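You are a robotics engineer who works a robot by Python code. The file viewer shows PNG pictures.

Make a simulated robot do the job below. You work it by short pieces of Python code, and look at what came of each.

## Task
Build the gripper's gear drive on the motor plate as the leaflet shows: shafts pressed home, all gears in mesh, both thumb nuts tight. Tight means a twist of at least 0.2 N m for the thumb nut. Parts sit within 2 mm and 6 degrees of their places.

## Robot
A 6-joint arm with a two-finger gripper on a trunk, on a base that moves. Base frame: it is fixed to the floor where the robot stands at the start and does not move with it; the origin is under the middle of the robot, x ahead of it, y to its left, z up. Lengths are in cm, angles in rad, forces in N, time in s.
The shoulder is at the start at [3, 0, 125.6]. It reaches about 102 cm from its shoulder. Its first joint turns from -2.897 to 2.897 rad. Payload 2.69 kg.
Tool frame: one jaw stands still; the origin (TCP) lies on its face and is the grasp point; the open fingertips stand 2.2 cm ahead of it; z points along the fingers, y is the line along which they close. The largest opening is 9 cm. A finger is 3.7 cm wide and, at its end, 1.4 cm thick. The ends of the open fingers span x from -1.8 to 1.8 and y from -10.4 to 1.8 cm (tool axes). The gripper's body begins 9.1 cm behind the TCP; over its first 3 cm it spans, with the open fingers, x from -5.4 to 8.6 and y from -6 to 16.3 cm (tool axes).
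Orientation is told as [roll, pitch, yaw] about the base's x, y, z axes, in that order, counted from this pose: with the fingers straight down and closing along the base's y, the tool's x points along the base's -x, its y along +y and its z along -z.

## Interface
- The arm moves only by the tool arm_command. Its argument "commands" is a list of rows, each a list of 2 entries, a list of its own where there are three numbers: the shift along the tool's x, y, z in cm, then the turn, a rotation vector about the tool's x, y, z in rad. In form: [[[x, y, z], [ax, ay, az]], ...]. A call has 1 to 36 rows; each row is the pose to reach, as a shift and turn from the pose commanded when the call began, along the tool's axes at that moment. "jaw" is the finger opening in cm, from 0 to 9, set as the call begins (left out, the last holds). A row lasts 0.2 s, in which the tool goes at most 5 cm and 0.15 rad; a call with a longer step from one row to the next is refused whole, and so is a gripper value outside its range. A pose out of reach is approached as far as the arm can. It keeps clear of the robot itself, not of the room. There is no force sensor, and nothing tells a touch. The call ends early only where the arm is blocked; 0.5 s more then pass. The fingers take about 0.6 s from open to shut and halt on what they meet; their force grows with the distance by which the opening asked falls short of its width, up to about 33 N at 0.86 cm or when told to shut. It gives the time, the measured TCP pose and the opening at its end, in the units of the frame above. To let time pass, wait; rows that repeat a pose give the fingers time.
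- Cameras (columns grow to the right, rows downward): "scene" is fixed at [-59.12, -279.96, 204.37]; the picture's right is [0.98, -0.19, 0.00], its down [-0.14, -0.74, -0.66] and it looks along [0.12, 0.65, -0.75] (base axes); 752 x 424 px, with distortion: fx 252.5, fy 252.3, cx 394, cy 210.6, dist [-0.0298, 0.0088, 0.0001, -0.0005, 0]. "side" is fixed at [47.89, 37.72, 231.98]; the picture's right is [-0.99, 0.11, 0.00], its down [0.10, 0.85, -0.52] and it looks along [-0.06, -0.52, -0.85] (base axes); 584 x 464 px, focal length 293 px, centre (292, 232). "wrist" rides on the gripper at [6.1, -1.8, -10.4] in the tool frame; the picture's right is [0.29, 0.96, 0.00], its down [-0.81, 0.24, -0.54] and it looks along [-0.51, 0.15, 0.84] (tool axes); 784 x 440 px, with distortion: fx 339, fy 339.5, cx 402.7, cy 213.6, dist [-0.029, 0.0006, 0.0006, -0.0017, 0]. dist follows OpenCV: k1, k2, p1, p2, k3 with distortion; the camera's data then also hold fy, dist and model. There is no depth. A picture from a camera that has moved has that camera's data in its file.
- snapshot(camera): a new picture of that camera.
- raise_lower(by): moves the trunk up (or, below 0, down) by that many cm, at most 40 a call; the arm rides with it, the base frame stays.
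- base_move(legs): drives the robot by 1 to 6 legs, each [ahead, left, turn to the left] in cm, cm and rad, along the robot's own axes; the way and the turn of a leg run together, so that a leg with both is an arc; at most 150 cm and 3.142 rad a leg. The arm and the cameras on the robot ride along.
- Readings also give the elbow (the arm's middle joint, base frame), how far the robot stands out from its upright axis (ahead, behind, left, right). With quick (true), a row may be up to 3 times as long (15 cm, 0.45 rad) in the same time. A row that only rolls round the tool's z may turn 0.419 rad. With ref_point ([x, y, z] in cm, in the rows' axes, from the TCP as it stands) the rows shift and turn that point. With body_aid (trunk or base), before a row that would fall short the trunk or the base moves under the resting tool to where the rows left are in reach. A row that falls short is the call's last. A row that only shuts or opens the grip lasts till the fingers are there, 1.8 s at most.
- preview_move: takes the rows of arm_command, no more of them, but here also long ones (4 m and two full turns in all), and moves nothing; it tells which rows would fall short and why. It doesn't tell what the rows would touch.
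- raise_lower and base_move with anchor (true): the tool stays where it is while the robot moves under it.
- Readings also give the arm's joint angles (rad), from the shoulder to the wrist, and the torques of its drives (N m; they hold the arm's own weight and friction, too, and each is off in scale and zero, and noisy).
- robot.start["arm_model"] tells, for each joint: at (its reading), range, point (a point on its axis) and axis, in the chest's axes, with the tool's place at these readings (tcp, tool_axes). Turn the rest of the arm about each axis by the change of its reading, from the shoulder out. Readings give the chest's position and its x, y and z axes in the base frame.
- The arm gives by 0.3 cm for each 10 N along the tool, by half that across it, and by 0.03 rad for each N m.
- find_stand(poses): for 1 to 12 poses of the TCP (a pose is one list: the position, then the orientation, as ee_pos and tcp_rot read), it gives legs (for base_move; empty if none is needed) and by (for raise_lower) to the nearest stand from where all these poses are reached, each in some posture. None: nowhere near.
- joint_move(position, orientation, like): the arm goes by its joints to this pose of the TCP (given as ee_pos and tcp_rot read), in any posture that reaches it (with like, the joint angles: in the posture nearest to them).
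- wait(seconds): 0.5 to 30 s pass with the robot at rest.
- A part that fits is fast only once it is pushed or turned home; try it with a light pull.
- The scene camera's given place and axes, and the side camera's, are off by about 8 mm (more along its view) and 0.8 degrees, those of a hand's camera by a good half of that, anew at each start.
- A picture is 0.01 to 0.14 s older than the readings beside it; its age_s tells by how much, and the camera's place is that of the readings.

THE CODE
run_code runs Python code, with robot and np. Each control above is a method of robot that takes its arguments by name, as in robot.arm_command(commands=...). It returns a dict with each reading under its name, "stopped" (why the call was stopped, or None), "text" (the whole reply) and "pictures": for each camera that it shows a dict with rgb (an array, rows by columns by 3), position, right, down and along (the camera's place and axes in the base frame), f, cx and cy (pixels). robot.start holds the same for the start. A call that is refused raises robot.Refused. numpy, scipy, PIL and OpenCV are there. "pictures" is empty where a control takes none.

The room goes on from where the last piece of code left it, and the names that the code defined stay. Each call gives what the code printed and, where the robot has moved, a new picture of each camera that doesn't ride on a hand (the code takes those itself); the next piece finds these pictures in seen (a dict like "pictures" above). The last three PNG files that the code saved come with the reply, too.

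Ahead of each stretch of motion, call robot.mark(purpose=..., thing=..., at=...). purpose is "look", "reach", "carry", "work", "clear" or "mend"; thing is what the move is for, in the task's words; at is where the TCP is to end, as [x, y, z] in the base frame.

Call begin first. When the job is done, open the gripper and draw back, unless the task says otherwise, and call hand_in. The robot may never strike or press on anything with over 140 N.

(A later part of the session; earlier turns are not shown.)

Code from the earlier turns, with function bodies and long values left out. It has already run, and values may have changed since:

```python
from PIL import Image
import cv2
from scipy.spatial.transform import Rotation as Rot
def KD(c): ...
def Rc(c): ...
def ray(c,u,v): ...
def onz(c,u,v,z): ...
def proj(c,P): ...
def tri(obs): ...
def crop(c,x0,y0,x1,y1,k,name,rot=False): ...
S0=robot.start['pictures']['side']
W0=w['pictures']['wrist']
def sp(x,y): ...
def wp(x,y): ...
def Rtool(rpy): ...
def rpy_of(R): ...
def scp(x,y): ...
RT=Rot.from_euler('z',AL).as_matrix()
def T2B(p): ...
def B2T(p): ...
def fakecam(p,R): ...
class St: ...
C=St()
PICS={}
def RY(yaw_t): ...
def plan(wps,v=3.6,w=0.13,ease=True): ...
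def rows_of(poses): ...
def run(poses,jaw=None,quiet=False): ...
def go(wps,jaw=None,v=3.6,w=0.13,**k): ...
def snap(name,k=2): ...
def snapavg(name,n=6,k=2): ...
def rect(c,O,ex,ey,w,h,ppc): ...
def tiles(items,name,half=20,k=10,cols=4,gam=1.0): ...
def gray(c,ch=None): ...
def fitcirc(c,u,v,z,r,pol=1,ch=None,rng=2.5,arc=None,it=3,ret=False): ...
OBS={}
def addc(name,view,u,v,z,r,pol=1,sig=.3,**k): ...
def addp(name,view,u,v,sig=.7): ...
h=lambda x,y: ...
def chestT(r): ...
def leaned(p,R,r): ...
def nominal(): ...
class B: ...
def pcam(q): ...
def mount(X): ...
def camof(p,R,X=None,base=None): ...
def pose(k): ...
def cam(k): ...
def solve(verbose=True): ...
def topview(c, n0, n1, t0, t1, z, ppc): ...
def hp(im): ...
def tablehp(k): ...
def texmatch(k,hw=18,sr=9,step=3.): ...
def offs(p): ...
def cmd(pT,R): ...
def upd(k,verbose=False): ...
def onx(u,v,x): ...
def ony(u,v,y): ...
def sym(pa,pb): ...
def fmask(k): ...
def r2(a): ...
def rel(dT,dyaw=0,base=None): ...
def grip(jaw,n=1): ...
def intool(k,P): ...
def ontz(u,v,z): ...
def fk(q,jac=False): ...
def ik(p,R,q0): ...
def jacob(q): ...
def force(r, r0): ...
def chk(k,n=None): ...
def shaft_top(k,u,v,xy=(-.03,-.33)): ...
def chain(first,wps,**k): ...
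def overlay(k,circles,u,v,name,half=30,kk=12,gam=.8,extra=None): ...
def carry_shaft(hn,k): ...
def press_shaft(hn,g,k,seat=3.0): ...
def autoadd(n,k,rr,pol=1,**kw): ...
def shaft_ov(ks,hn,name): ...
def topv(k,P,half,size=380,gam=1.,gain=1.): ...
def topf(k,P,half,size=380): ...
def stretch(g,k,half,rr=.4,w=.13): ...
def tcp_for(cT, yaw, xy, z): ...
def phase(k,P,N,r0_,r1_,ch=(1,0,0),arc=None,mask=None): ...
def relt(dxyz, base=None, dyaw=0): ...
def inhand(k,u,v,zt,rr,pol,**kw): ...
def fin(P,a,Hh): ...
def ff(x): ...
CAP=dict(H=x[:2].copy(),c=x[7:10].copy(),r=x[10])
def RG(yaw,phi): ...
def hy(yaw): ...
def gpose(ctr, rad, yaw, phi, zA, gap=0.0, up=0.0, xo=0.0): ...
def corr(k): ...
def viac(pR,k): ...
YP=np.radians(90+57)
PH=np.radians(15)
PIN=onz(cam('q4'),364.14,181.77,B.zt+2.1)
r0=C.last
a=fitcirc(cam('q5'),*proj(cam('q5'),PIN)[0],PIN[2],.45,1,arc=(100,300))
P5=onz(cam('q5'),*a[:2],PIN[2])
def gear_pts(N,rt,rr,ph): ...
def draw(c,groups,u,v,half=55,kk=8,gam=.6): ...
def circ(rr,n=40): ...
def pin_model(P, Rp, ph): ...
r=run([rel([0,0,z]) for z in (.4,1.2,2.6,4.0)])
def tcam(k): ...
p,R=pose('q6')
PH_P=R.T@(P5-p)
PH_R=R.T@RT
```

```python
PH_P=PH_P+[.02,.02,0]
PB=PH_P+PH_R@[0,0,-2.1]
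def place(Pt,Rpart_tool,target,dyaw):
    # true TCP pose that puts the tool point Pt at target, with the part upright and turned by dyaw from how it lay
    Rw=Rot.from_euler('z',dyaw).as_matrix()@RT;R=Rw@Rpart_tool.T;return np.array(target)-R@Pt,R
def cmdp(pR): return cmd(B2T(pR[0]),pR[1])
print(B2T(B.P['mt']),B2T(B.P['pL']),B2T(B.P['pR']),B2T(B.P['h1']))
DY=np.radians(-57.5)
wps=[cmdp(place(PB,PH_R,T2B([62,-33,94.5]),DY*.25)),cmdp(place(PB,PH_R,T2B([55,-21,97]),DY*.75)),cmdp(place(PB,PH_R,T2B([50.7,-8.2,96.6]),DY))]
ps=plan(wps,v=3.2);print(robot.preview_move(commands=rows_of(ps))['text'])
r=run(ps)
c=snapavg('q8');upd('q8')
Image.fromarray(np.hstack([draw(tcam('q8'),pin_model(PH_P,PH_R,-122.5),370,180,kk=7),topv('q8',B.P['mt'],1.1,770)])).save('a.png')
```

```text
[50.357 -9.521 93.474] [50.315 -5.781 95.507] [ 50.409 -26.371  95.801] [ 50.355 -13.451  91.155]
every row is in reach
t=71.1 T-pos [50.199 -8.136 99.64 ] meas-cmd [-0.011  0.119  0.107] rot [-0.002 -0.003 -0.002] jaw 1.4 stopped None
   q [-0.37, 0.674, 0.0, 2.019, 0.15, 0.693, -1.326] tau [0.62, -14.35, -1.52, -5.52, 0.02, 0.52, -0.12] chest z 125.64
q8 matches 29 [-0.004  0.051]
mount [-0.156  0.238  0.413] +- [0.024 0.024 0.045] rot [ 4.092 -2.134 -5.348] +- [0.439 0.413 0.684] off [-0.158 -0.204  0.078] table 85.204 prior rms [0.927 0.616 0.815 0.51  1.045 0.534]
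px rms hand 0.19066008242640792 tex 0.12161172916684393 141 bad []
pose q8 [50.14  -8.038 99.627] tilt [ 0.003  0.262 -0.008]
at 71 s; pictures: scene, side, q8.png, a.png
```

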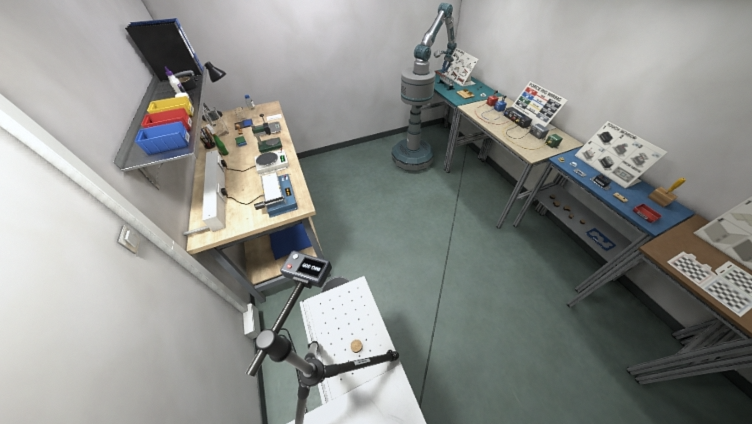

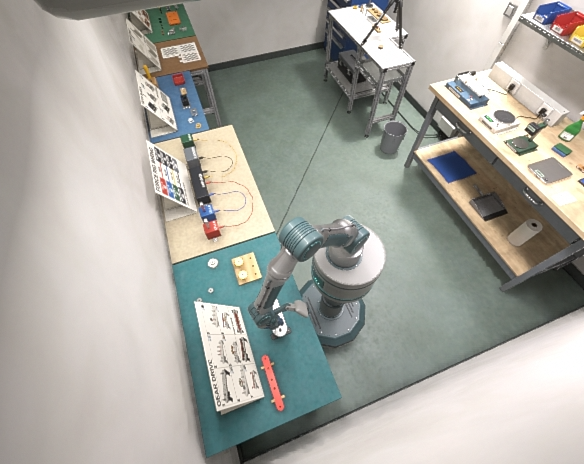

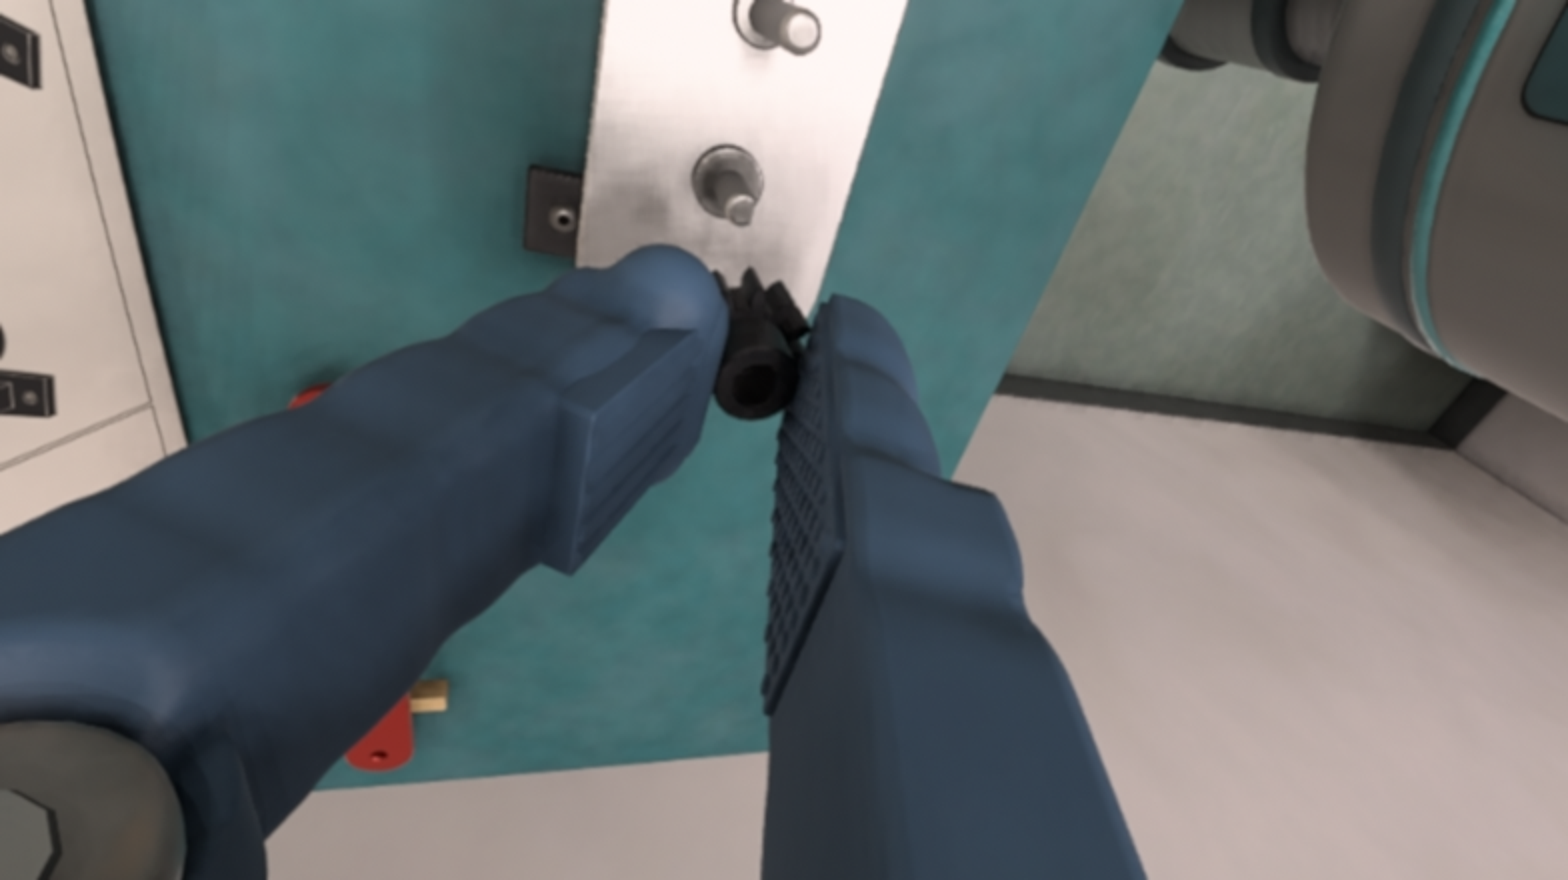

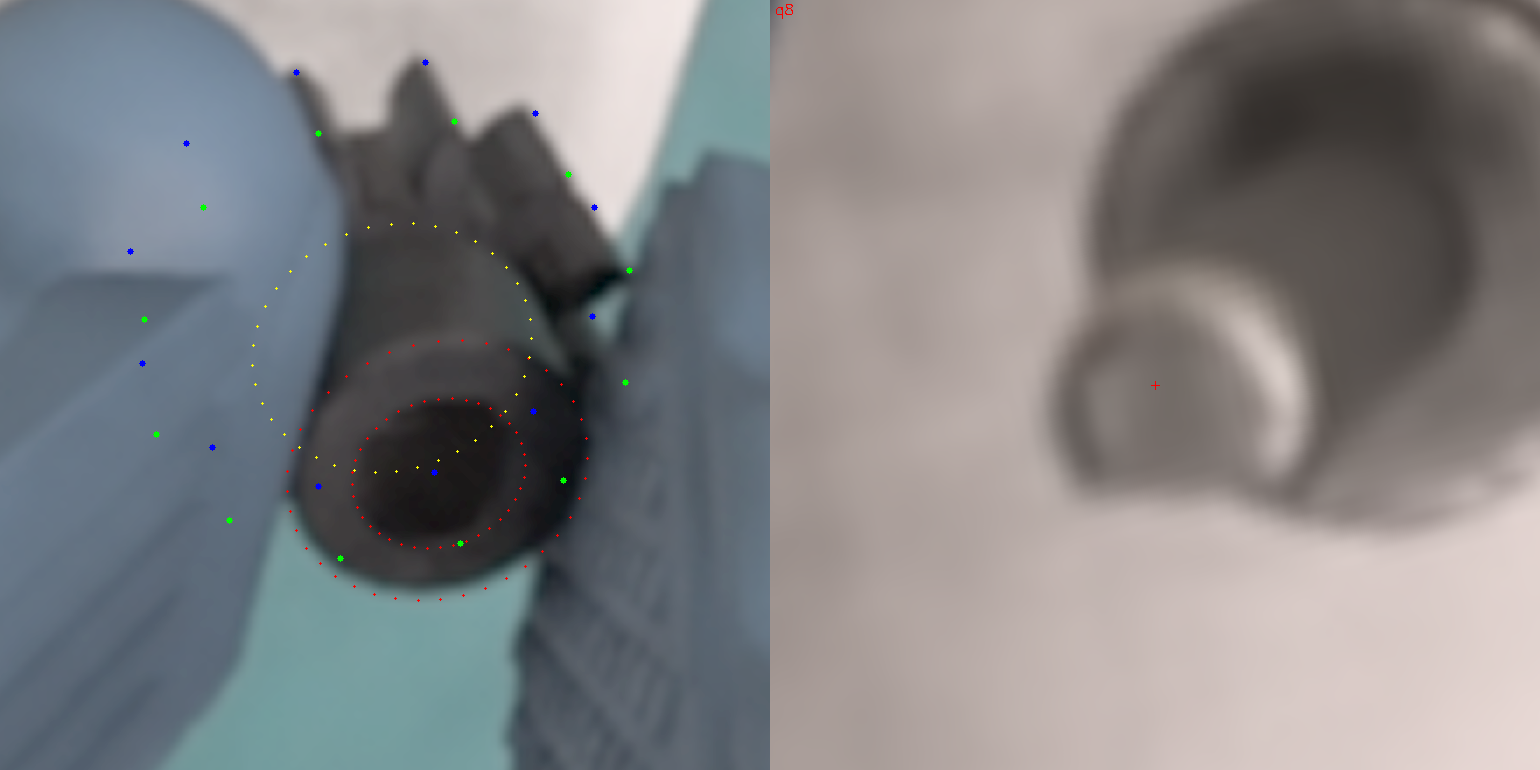

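```python
u,v=proj(cam('q8'),B.P['mt']+T2B([-.04,-.085,0]))[0];addp('mt','q8',u,v,.3)
for k in ['p3','p4','p8']: a=OBS['mt'][k];OBS['mt'][k]=(a[0]+.4,a[1],1.0)
Hm=B.P['h1']+(B.P['h1']-B.P['h3'])/np.linalg.norm(B.P['h1']-B.P['h3'])*3.87
L=[addc('mc',k,*proj(cam(k),Hm+[0,0,.35])[0],Hm[2]+.35,.85,1,arc=(0,180) if k=='p3' else (90,40),sig=.6) for k in ['q8','p3']]
L+=[addc('t1','q8',399.5,15.5,Hm[2]+3.6,.4,1,arc=(300,150))]
solve(False)
for n in ['mt','mc','h1']: print(n,B2T(B.P[n]))
print(B2T(onz(cam('q8'),*OBS['t1']['q8'][:2],B.P['h1'][2]+3.6)),B2T(Hm))
tiles(L,'a.png',half=25,k=8,cols=3)
```

```text
mc q8 [363.432  90.775   0.951   0.186]
mc p3 [338.762 280.821   0.882   0.129]
t1 q8 [399.94   15.68    0.404   0.094]
mount [-0.156  0.239  0.413] +- [0.024 0.024 0.045] rot [ 4.09  -2.131 -5.37 ] +- [0.439 0.413 0.684] off [-0.158 -0.204  0.078] table 85.203 prior rms [0.927 0.615 0.815 0.51  1.046 0.534]
px rms hand 0.19577367705818088 tex 0.121189429114267 141 bad []
mt [50.345 -9.638 93.547]
mc [50.37  -9.71  91.673]
h1 [ 50.359 -13.461  91.14 ]
[ 50.317 -13.501  94.74 ] [50.346 -9.59  91.141]
at 71 s; pictures: a.png
```

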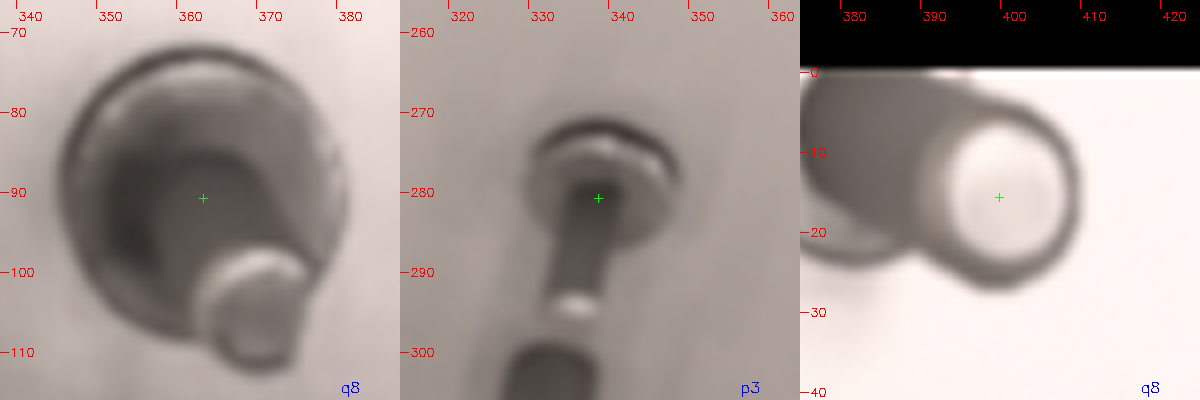

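```python
OBS.pop('mc');B.P.pop('mc')
PH_P=PH_P+[.02,-.05,.02];PB=PH_P+PH_R@[0,0,-2.1]
MT=B.P['mt'].copy();DY=np.radians(-56.5)
r=go([viac(place(PB,PH_R,MT+T2B([.05,.1,1.6]),DY),'q8'),viac(place(PB,PH_R,MT+[0,0,.4],DY),'q8')],v=1.1)
c=snapavg('q9',k=0);upd('q9');r0=C.last
def held(k,Pt): p,R=pose(k);return p+R@Pt
print('bottom-mt',B2T(held('q9',PB)-B.P['mt']),'axis',B2T(pose('q9')[1]@PH_R[:,2]))
t=draw(cam('q9'),pin_model(held('q9',PH_P),pose('q9')[1]@PH_R,-122.5)+[(B.P['mt']+circ(.4),(0,255,255),1),(B.P['mt']-[0,0,2.0]+circ(.9),(0,255,255),1)],370,160,half=60,kk=8);Image.fromarray(t).save('a.png')
```

```text
t=72.7 T-pos [49.755 -9.901 96.97 ] meas-cmd [-0.124 -0.065  0.048] rot [-0.001  0.    -0.004] jaw 1.4 stopped None
   q [-0.34, 0.723, 0.0, 2.04, 0.143, 0.63, -1.372] tau [-0.53, -15.4, -1.31, -5.15, 0.04, 0.59, -0.09] chest z 125.64
q9 matches 38 [0.001 0.11 ]
mount [-0.154  0.241  0.426] +- [0.024 0.024 0.044] rot [ 4.138 -2.149 -5.574] +- [0.437 0.408 0.663] off [-0.164 -0.219  0.074] table 85.19 prior rms [0.926 0.621 0.821 0.503 1.081 0.562]
px rms hand 0.19281727735695492 tex 0.11686208202547732 149 bad []
pose q9 [49.779 -9.819 96.954] tilt [-0.001  0.265  0.01 ]
bottom-mt [-0.042 -0.203  0.359] axis [ 0.003 -0.002  1.   ]
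at 73 s; pictures: scene, side, a.png
```

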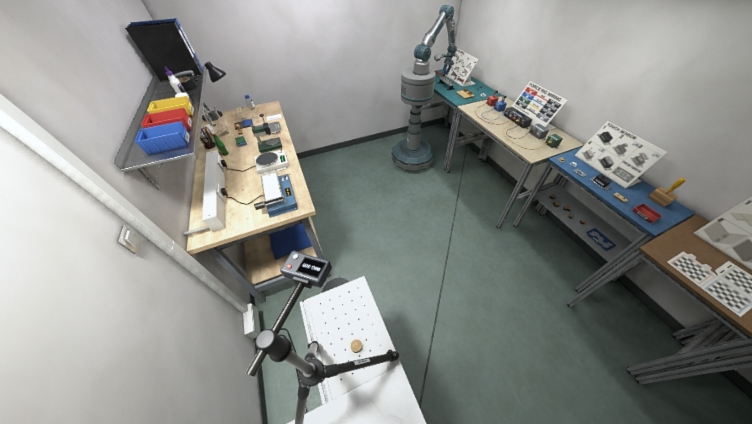

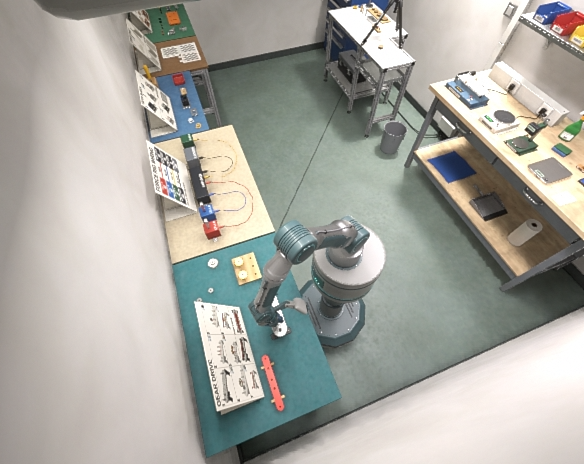

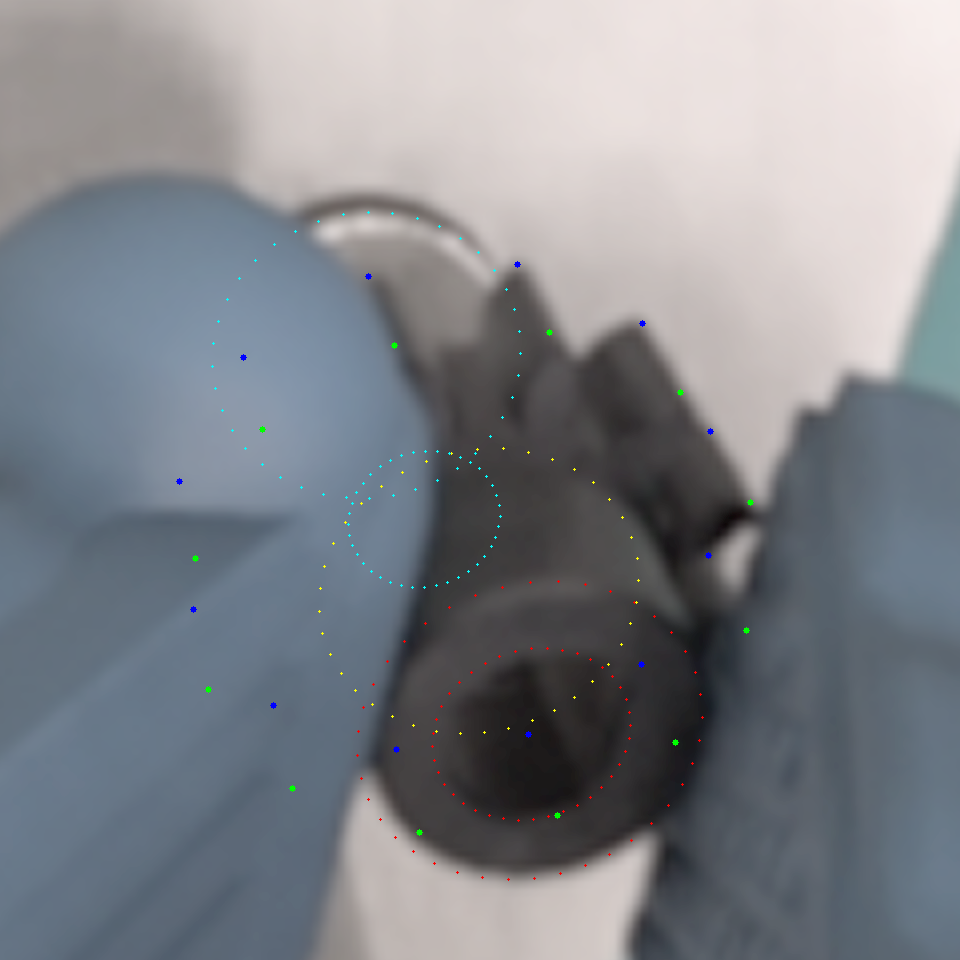

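```python
r=run([rel([.03,.14,-.2])])
c=snapavg('q10',k=0);upd('q10');r0=C.last
e=B2T(held('q10',PB)-B.P['mt']);print('bottom-mt',e)
```

```text
t=73.3 T-pos [49.907 -9.784 96.74 ] meas-cmd [-0.002 -0.088  0.018] rot [-0.001  0.002 -0.003] jaw 1.4 stopped None
   q [-0.342, 0.73, 0.0, 2.035, 0.145, 0.63, -1.37] tau [0.6, -14.94, -1.17, -5.65, 0.12, 0.58, -0.1] chest z 125.64
q10 matches 39 [-0.018  0.077]
mount [-0.151  0.243  0.434] +- [0.024 0.024 0.043] rot [ 4.11  -2.132 -5.677] +- [0.436 0.403 0.647] off [-0.167 -0.231  0.069] table 85.18 prior rms [0.932 0.619 0.817 0.514 1.093 0.589]
px rms hand 0.19217593126092772 tex 0.11558159306804328 150 bad []
pose q10 [49.881 -9.653 96.741] tilt [-0.001  0.266  0.01 ]
bottom-mt [ 0.059 -0.036  0.157]
at 73 s; pictures: scene, side
```

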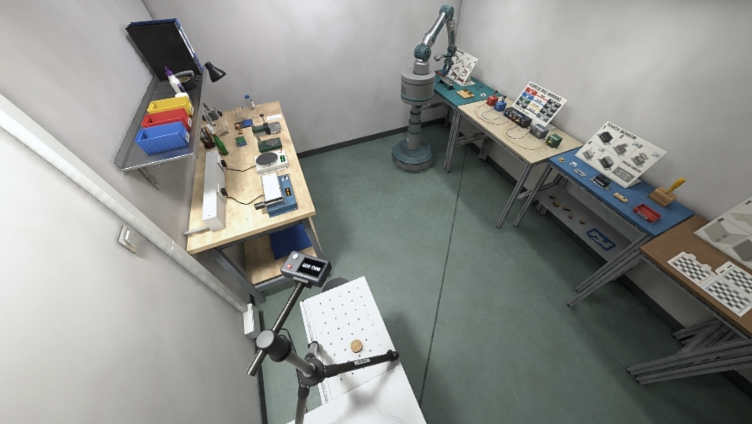

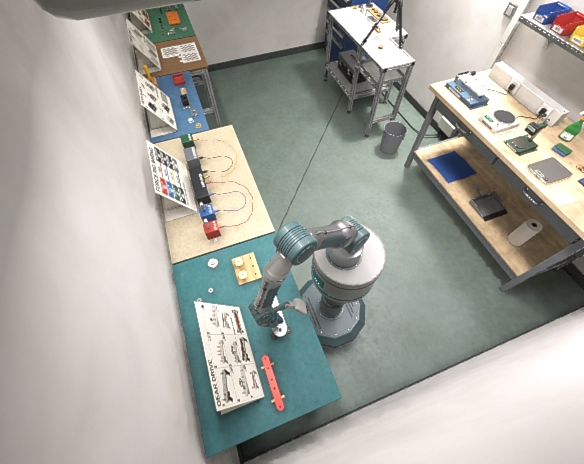

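```python
b=(C.p,C.R)
r=run([rel([-.08,.02,z],base=b) for z in (-.05,-.22,-.4,-.6)]);print('F',force(r,r0))
c=chk('q11');print('bottom-mt',B2T(held('q11',PB)-B.P['mt']))
Image.fromarray(np.hstack([draw(tcam(k),pin_model(PH_P,PH_R,-122.5),370,170,half=55,kk=8) for k in ['q10','q11']])).save('a.png')
```

```text
t=74.5 T-pos [49.791 -9.797 96.15 ] meas-cmd [-0.038 -0.121  0.028] rot [ 0.001  0.    -0.003] jaw 1.4 stopped None
   q [-0.344, 0.74, 0.0, 2.037, 0.148, 0.614, -1.374] tau [-0.02, -13.91, -1.3, -4.18, 0.07, 0.91, -0.06] chest z 125.64
F [ 2.241 -0.201  1.486]
q11 matches 38 [-0.049  0.021]
mount [-0.153  0.245  0.436] +- [0.024 0.024 0.043] rot [ 4.103 -2.153 -5.72 ] +- [0.435 0.401 0.639] off [-0.166 -0.232  0.068] table 85.179 prior rms [0.938 0.615 0.805 0.513 1.082 0.585]
px rms hand 0.19236944437302048 tex 0.11537412490628185 151 bad []
pose q11 [49.801 -9.64  96.183] tilt [0.    0.264 0.01 ]
bottom-mt [-0.016 -0.018 -0.397]
at 75 s; pictures: scene, side, a.png
```

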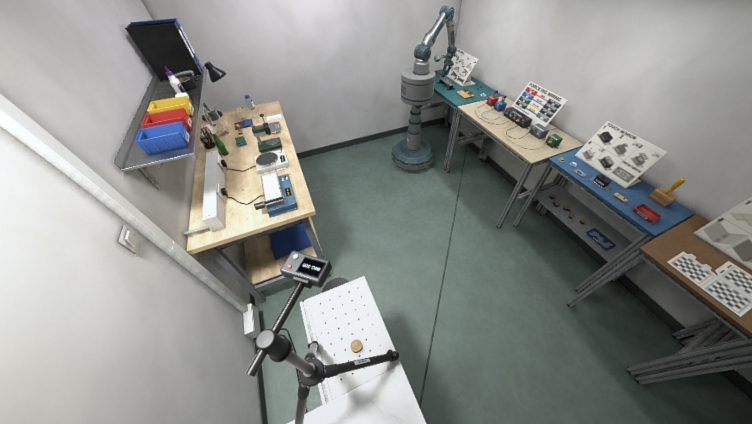

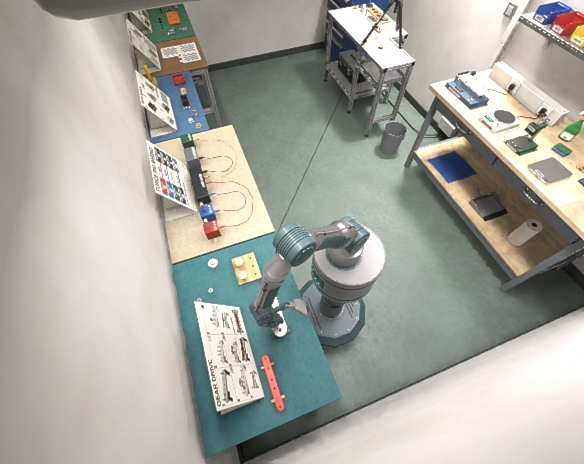

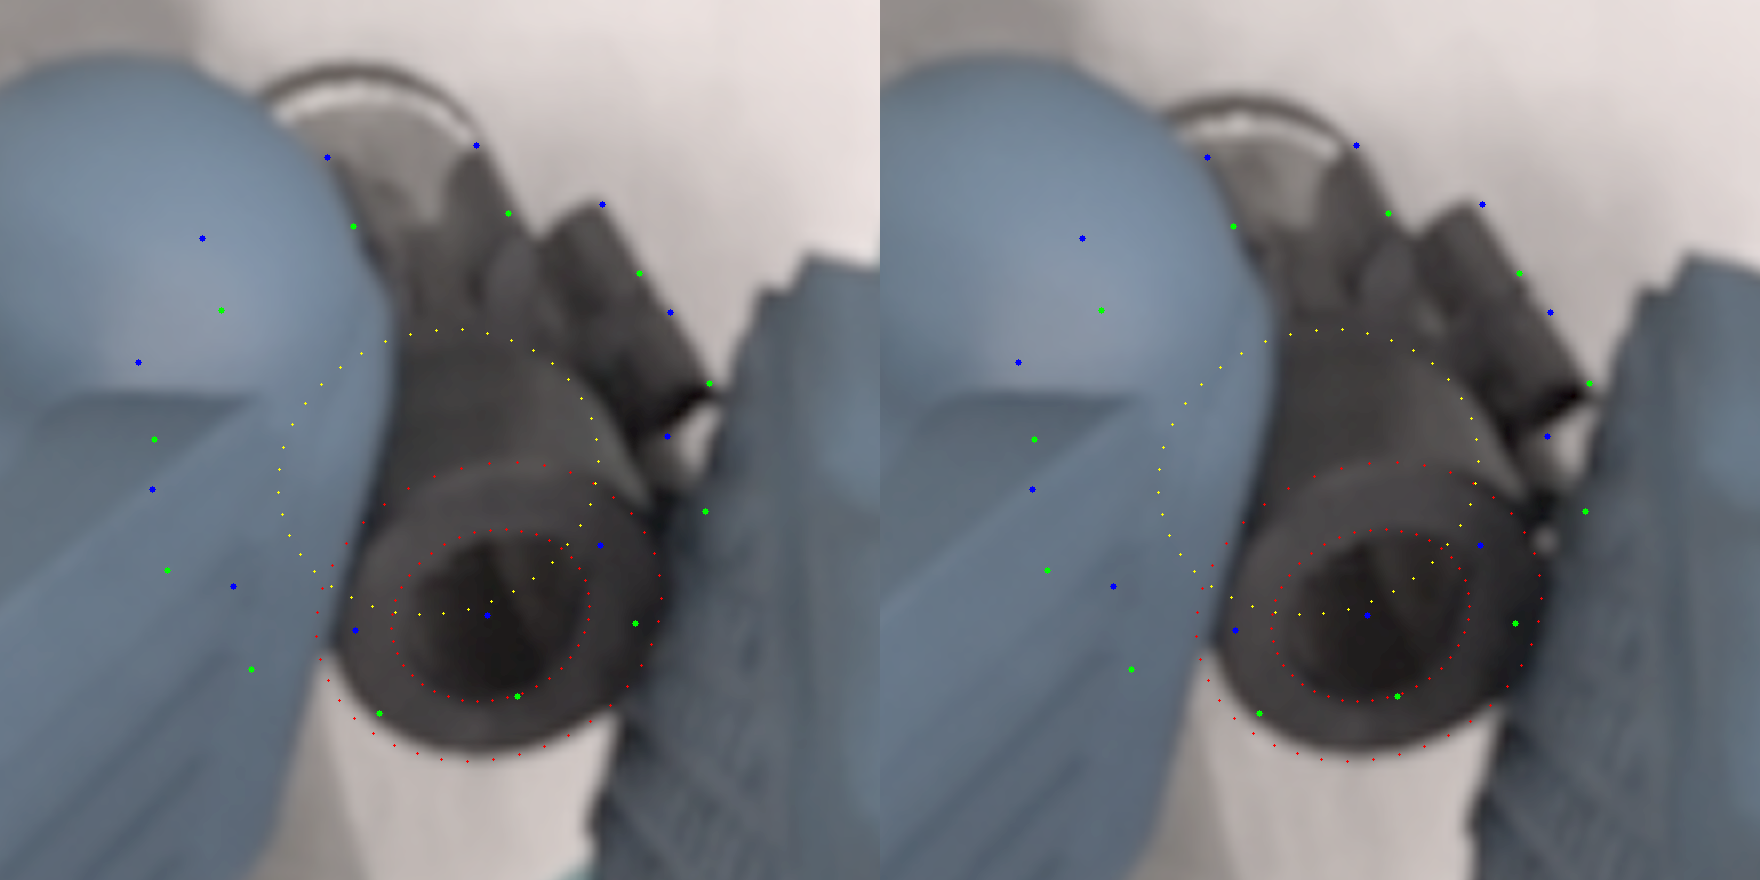

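```python
robot.mark(purpose="work",thing="pinion (push onto the motor shaft)",at=(C.p+[0,0,-1.6]).tolist())
b=(C.p,C.R)
r=run([rel([.03,0,z],base=b) for z in (-.3,-.7,-1.1,-1.45,-1.65,-1.85)]);print('F',force(r,r0))
c=chk('q12');print('bottom-mt',B2T(held('q12',PB)-B.P['mt']))
def pin_on(k):
    top=B.P['mt'].copy();top[2]=B.P['h1'][2]+2.5
    return draw(cam(k),pin_model(top,RT,-179)+[(B.P['mt']+circ(.4),(0,255,255),1)],370,170,half=55,kk=8)
Image.fromarray(np.hstack([draw(tcam('q12'),pin_model(PH_P,PH_R,-122.5),370,170,half=55,kk=8),pin_on('q12')])).save('a.png')
```

```text
t=75.8 T-pos [49.901 -9.598 94.71 ] meas-cmd [0.042 0.078 0.438] rot [ 0.001 -0.003 -0.001] jaw 1.4 stopped None
   q [-0.346, 0.775, 0.0, 2.028, 0.152, 0.588, -1.377] tau [-0.21, -11.15, -1.52, -2.99, 0.08, 0.67, -0.07] chest z 125.65
F [ 3.098 -0.339  7.749]
q12 matches 27 [ 0.008 -0.094]
mount [-0.152  0.247  0.445] +- [0.024 0.023 0.043] rot [ 4.071 -2.161 -5.874] +- [0.434 0.399 0.632] off [-0.164 -0.233  0.068] table 85.171 prior rms [0.93  0.621 0.806 0.506 1.07  0.579]
px rms hand 0.1931645851335551 tex 0.11496230723093959 151 bad []
pose q12 [49.842 -9.591 94.725] tilt [-0.     0.262  0.01 ]
bottom-mt [ 0.028  0.035 -1.849]
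at 76 s; pictures: scene, side, a.png
```

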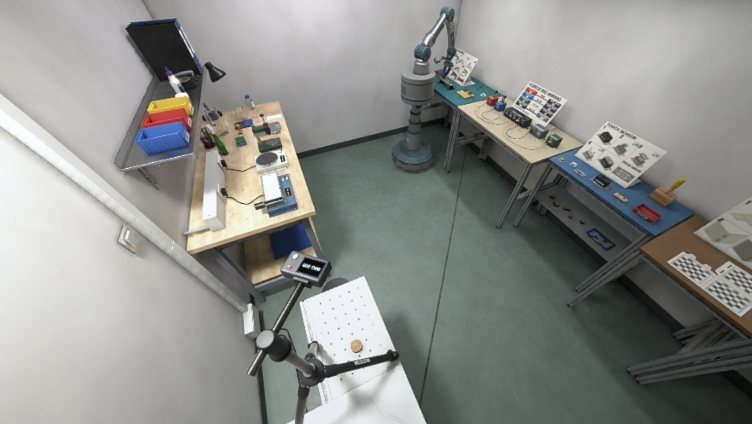

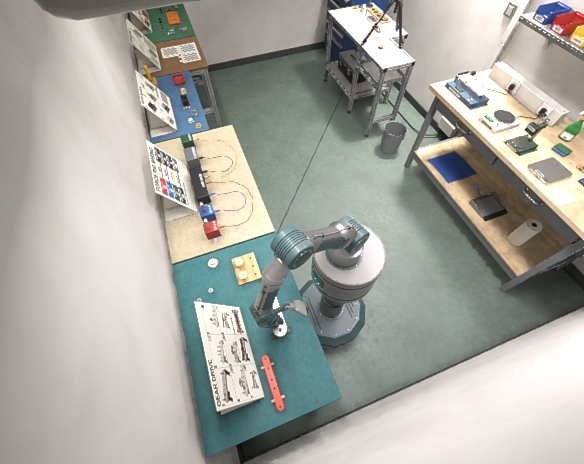

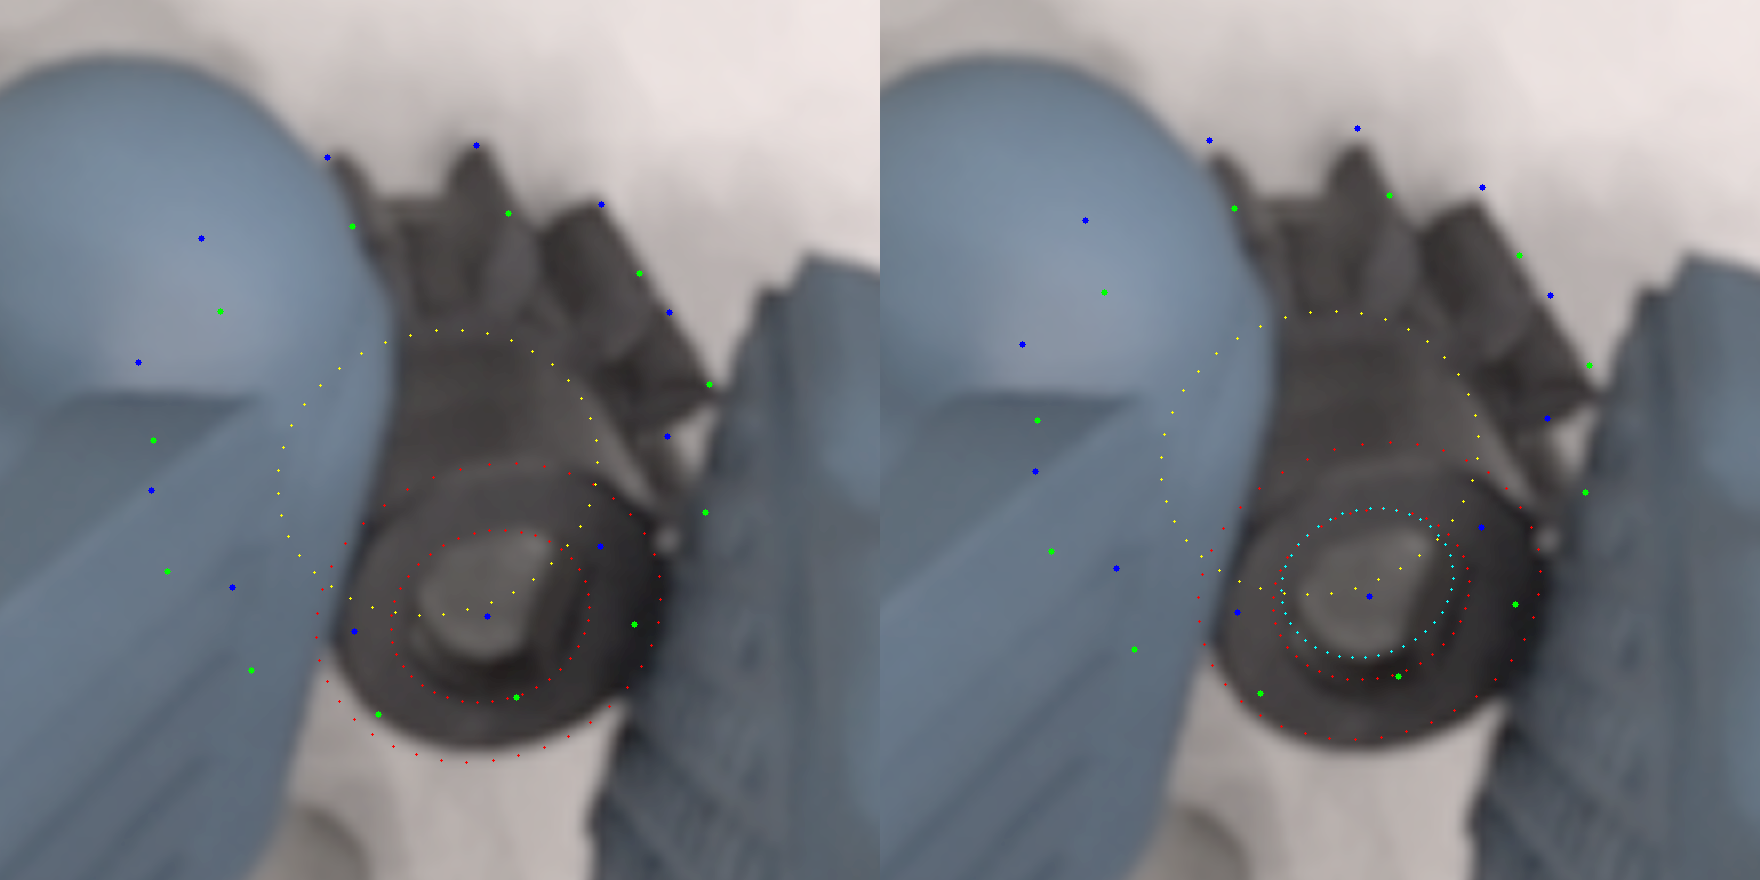

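```python
b=(C.p,C.R)
r=run([rel([0,0,z],base=b) for z in (-.1,-.3,-.5)],jaw=.75);print('F',force(r,r0))
c=chk('q13');print('bottom-mt',B2T(held('q13',PB)-B.P['mt']),'give',pose('q13')[0][2]-C.p[2]-.04)
Image.fromarray(np.hstack([draw(tcam('q13'),pin_model(PH_P,PH_R,-122.5),370,170,half=55,kk=8),pin_on('q13')])).save('a.png')
```

```text
t=76.7 T-pos [49.945 -9.588 94.66 ] meas-cmd [0.086 0.088 0.888] rot [-0.001 -0.004 -0.001] jaw 1.4 stopped None
   q [-0.346, 0.778, 0.0, 2.021, 0.15, 0.59, -1.374] tau [-1.0, -7.02, -1.47, -3.25, 0.08, -1.4, -0.06] chest z 125.63
F [-0.453 -3.035 22.276]
q13 matches 19 [ 0.112 -0.092]
mount [-0.152  0.249  0.449] +- [0.024 0.023 0.042] rot [ 4.05  -2.169 -5.923] +- [0.433 0.397 0.626] off [-0.163 -0.234  0.068] table 85.166 prior rms [0.922 0.617 0.795 0.5   1.057 0.572]
px rms hand 0.19383620460775555 tex 0.11618408528375568 151 bad []
pose q13 [49.877 -9.58  94.662] tilt [-0.001  0.259  0.01 ]
bottom-mt [ 0.069  0.048 -1.906] give 0.8503277670239475
at 77 s; pictures: scene, side, a.png
```

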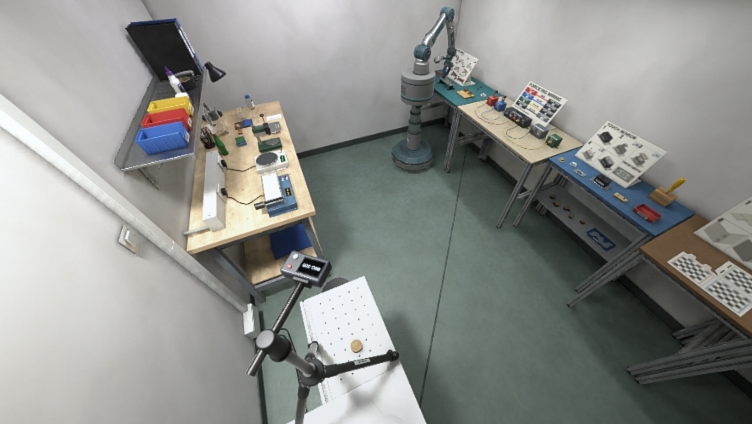

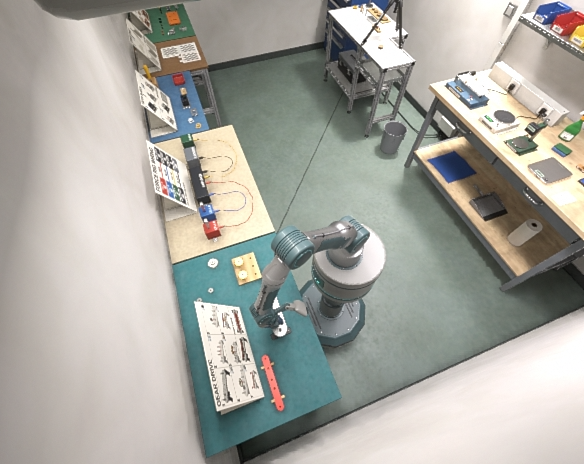

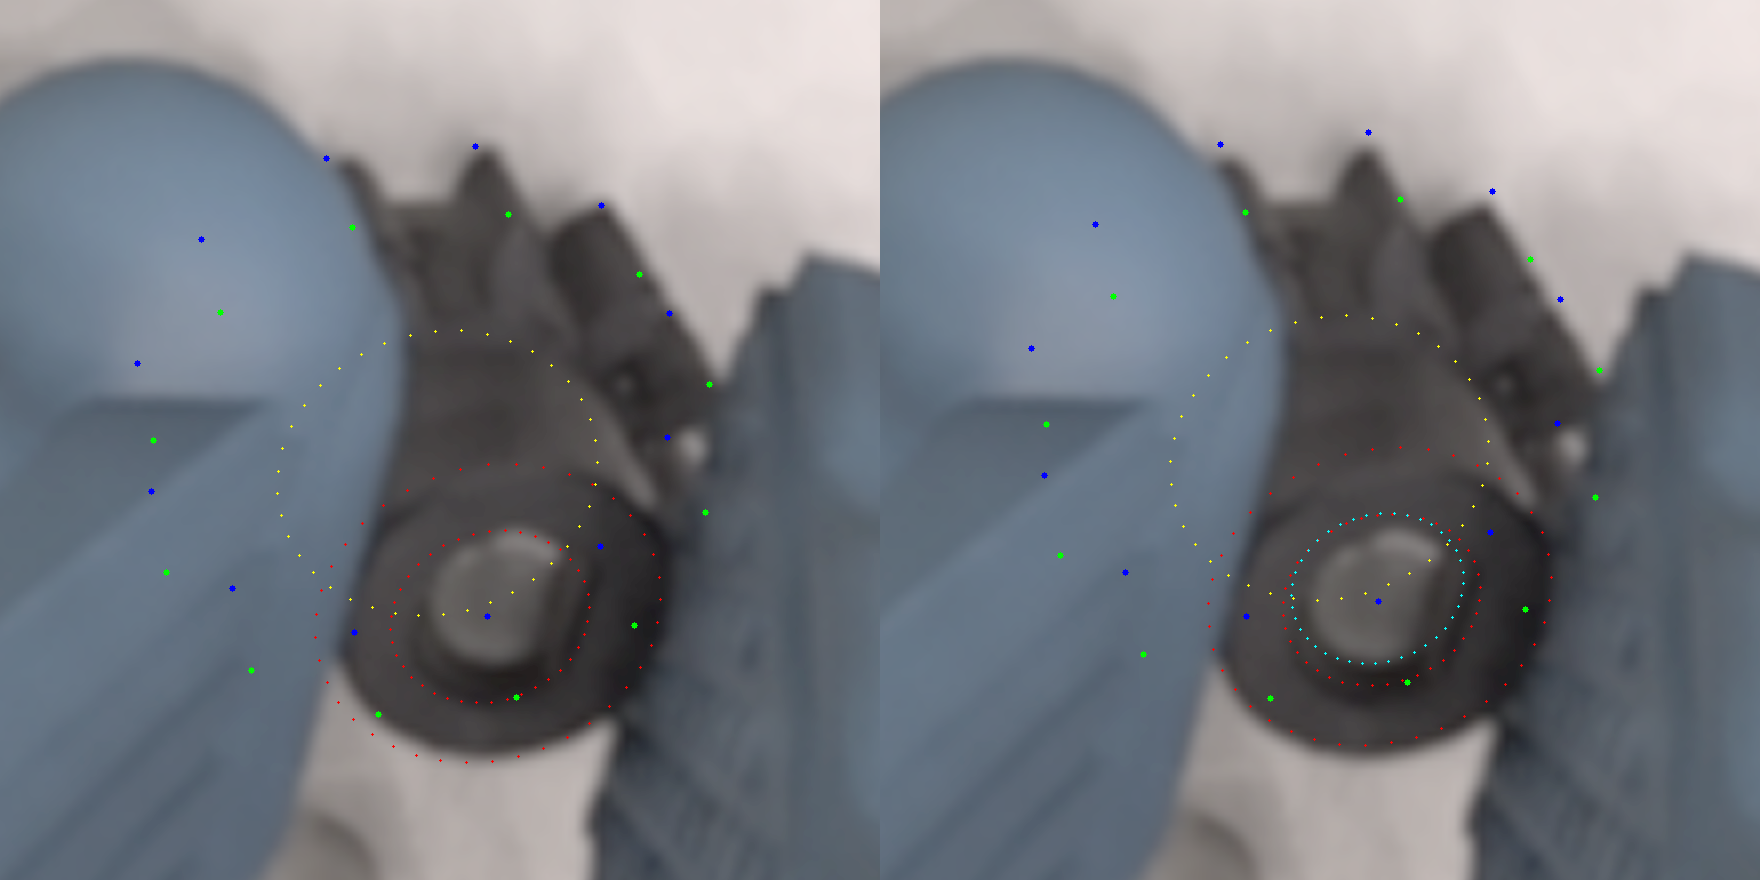

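```python
b=(C.p,C.R)
r=run([rel([0,0,z],base=b) for z in (.5,.85,1.0)]);print('F',force(r,r0))
c=chk('q14');print('bottom-mt',B2T(held('q14',PB)-B.P['mt']),'give',pose('q14')[0][2]-C.p[2]-.04)
Image.fromarray(np.hstack([pin_on('q13'),pin_on('q14')])).save('a.png')
WT=onz(cam('p1'),*OBS['wh']['p1'][:2],B.zt+2.0);print(B2T(WT))
Image.fromarray(np.hstack([topv('p1',WT,3.4,700),topv('p1',WT-[0,0,1.2],3.4,700)])).save('b.png')
```

```text
t=77.6 T-pos [49.778 -9.639 94.71 ] meas-cmd [-0.081  0.037 -0.062] rot [ 0.    -0.005 -0.003] jaw 1.4 stopped None
   q [-0.346, 0.77, 0.0, 2.033, 0.152, 0.585, -1.377] tau [-1.25, -15.0, -1.31, -3.36, 0.14, 1.8, -0.02] chest z 125.66
F [ 5.228 -1.544 -3.019]
q14 matches 39 [-0.139  0.069]
mount [-0.152  0.251  0.447] +- [0.024 0.023 0.042] rot [ 4.026 -2.212 -5.904] +- [0.433 0.396 0.621] off [-0.163 -0.234  0.067] table 85.167 prior rms [0.919 0.616 0.79  0.498 1.045 0.565]
px rms hand 0.19460211207526765 tex 0.11564787488231332 151 bad []
pose q14 [49.856 -9.601 94.795] tilt [-0.001  0.259  0.01 ]
bottom-mt [ 0.051  0.032 -1.776] give -0.016760389974472788
[ 73.195 -54.092  87.167]
at 78 s; pictures: scene, side, a.png, b.png
```

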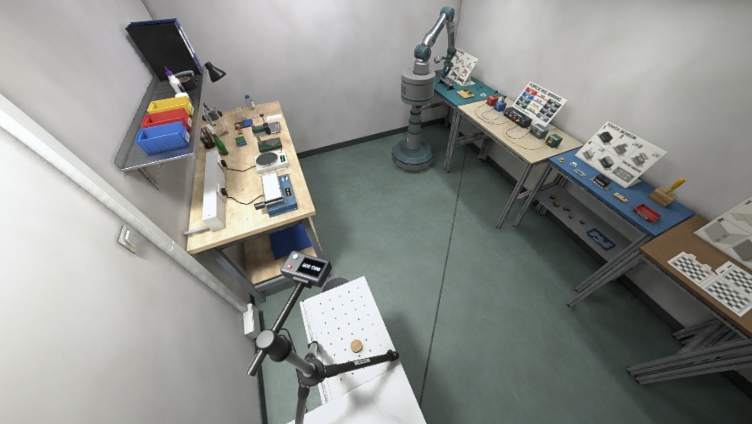

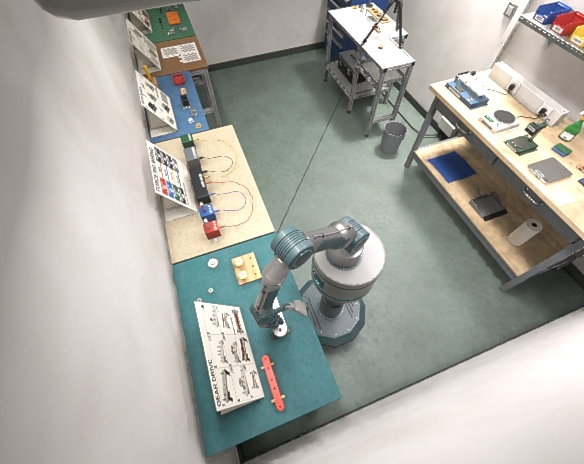

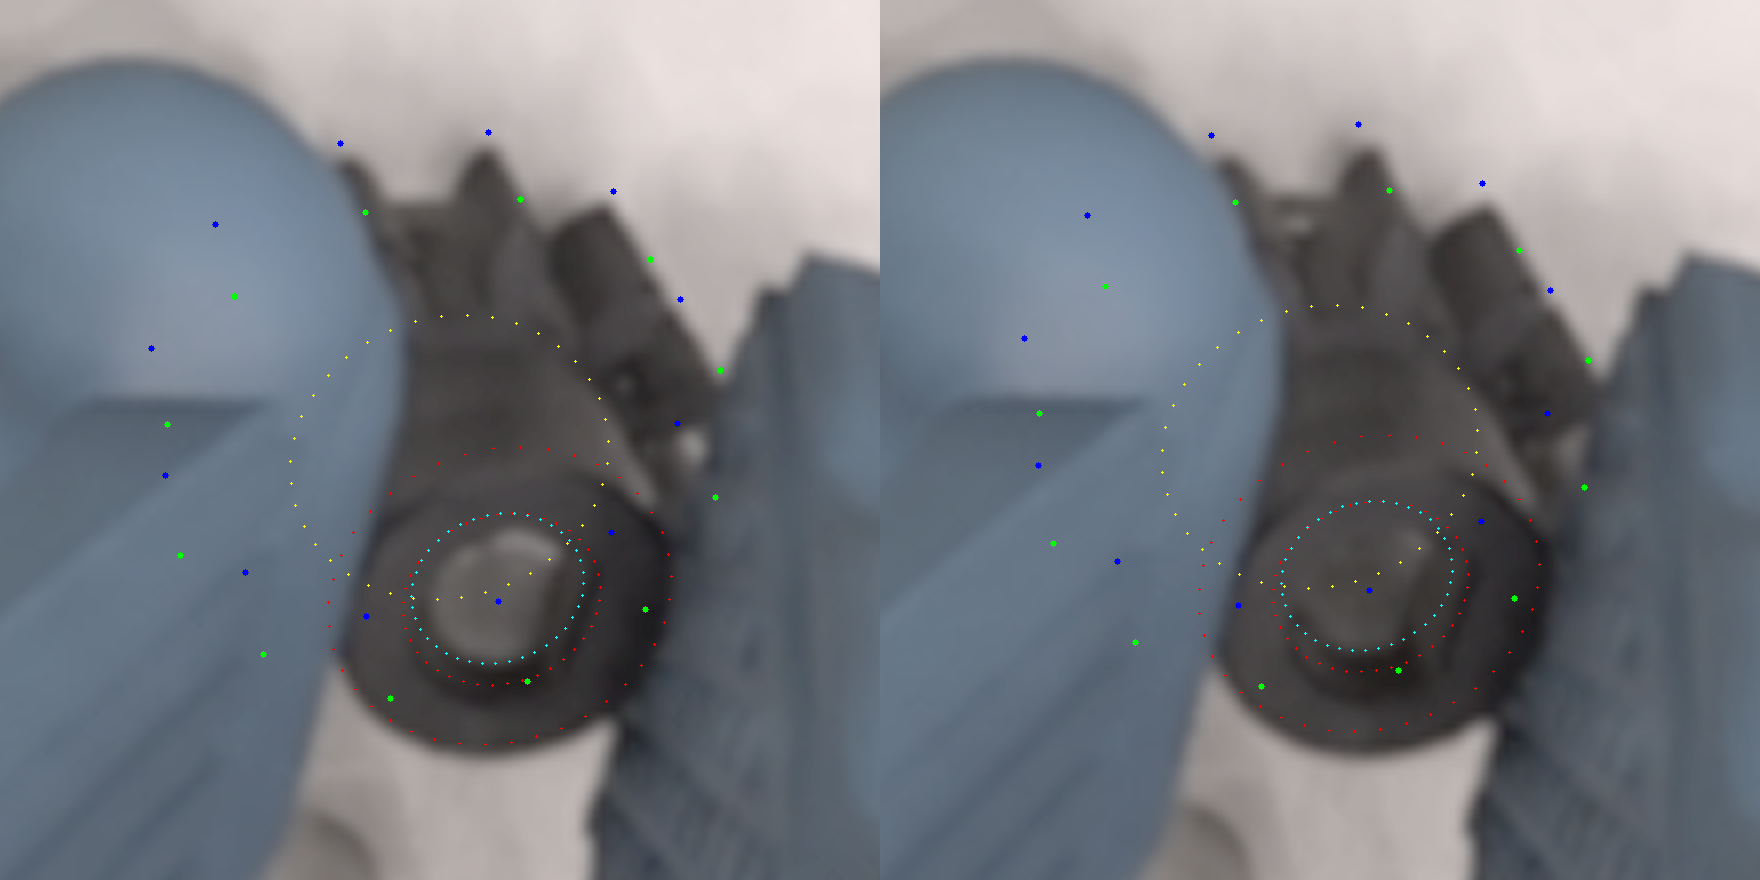

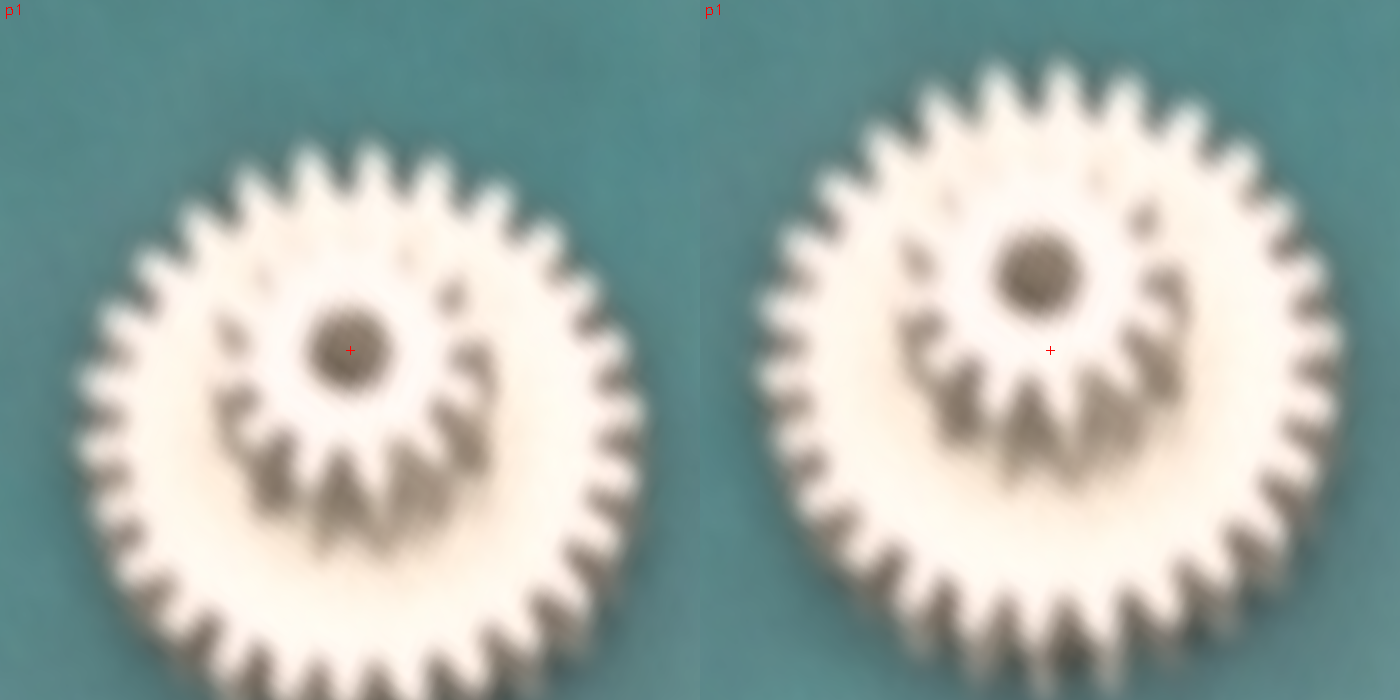

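```python
print('cell A',tri([(S0,212,231),(W0,303,332)])[0],[B2T(onz(W0,u,v,z)) for u,v,z in [(326,328,92),(322,355,92),(293,383,95),(300,383,92)]])
r=run([rel([-.03,0,-.15]),rel([-.03,0,-.3])])
robot.mark(purpose="clear",thing="pinion",at=(C.p+T2B([-.3,0,4.5])).tolist())
b=(C.p,C.R);YW=np.pi/2;PW=np.radians(8)
first=[rel([0,0,.1]),rel([-.15,0,.25]),rel([-.3,0,.7]),rel([-.35,0,2.0]),rel([-.35,0,3.8])]
r=run(chain(first,[cmd([50.3,-14,100],RG(YW,.22)),cmd([54,-21,100.5],RG(YW,.18))],v=3),jaw=3.2)
c=snapavg('q15');upd('q15')
def pin_ov(k,zb):
    top=B.P['mt'].copy();top[2]=B.P['h1'][2]+zb+2.1;base=top.copy();base[2]=B.P['h1'][2];u,v=proj(cam(k),top-[0,0,1.3])[0]
    return draw(cam(k),pin_model(top,RT,-179)+[(base+circ(.9),(0,255,255),1)],u,v,half=35,kk=12)
Image.fromarray(np.hstack([pin_ov('q15',.4)])).save('a.png')
```

```text
cell A [ 83.62  -54.399  90.309] [array([ 65.516, -68.789,  92.   ]), array([ 73.4  , -70.113,  92.   ]), array([ 78.118, -75.415,  95.   ]), array([ 83.108, -75.4  ,  92.   ])]
t=78.3 T-pos [49.884 -9.583 94.72 ] meas-cmd [0.055 0.093 0.248] rot [ 0.    -0.007 -0.003] jaw 1.4 stopped None
   q [-0.346, 0.771, 0.0, 2.032, 0.152, 0.581, -1.377] tau [-0.51, -13.7, -1.09, -3.38, 0.2, 1.7, -0.1] chest z 125.67
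t=80.9 T-pos [ 53.958 -20.995 100.35 ] meas-cmd [-0.065  0.094 -0.035] rot [-0.002  0.001 -0.001] jaw 3.23 stopped None
   q [-0.098, 0.635, 0.0, 2.056, 0.031, 0.627, -1.506] tau [0.06, -14.61, -1.58, -5.89, 0.0, 0.37, -0.11] chest z 125.62
q15 matches 28 [-0.075  0.239]
mount [-0.15   0.251  0.45 ] +- [0.024 0.023 0.042] rot [ 4.045 -2.213 -5.917] +- [0.431 0.394 0.619] off [-0.165 -0.236  0.061] table 85.163 prior rms [0.911 0.616 0.785 0.498 1.041 0.561]
px rms hand 0.19428736162340748 tex 0.11608754886961492 152 bad []
pose q15 [ 53.978 -21.031 100.387] tilt [0.001 0.181 0.001]
at 81 s; pictures: scene, side, q15.png, a.png
```

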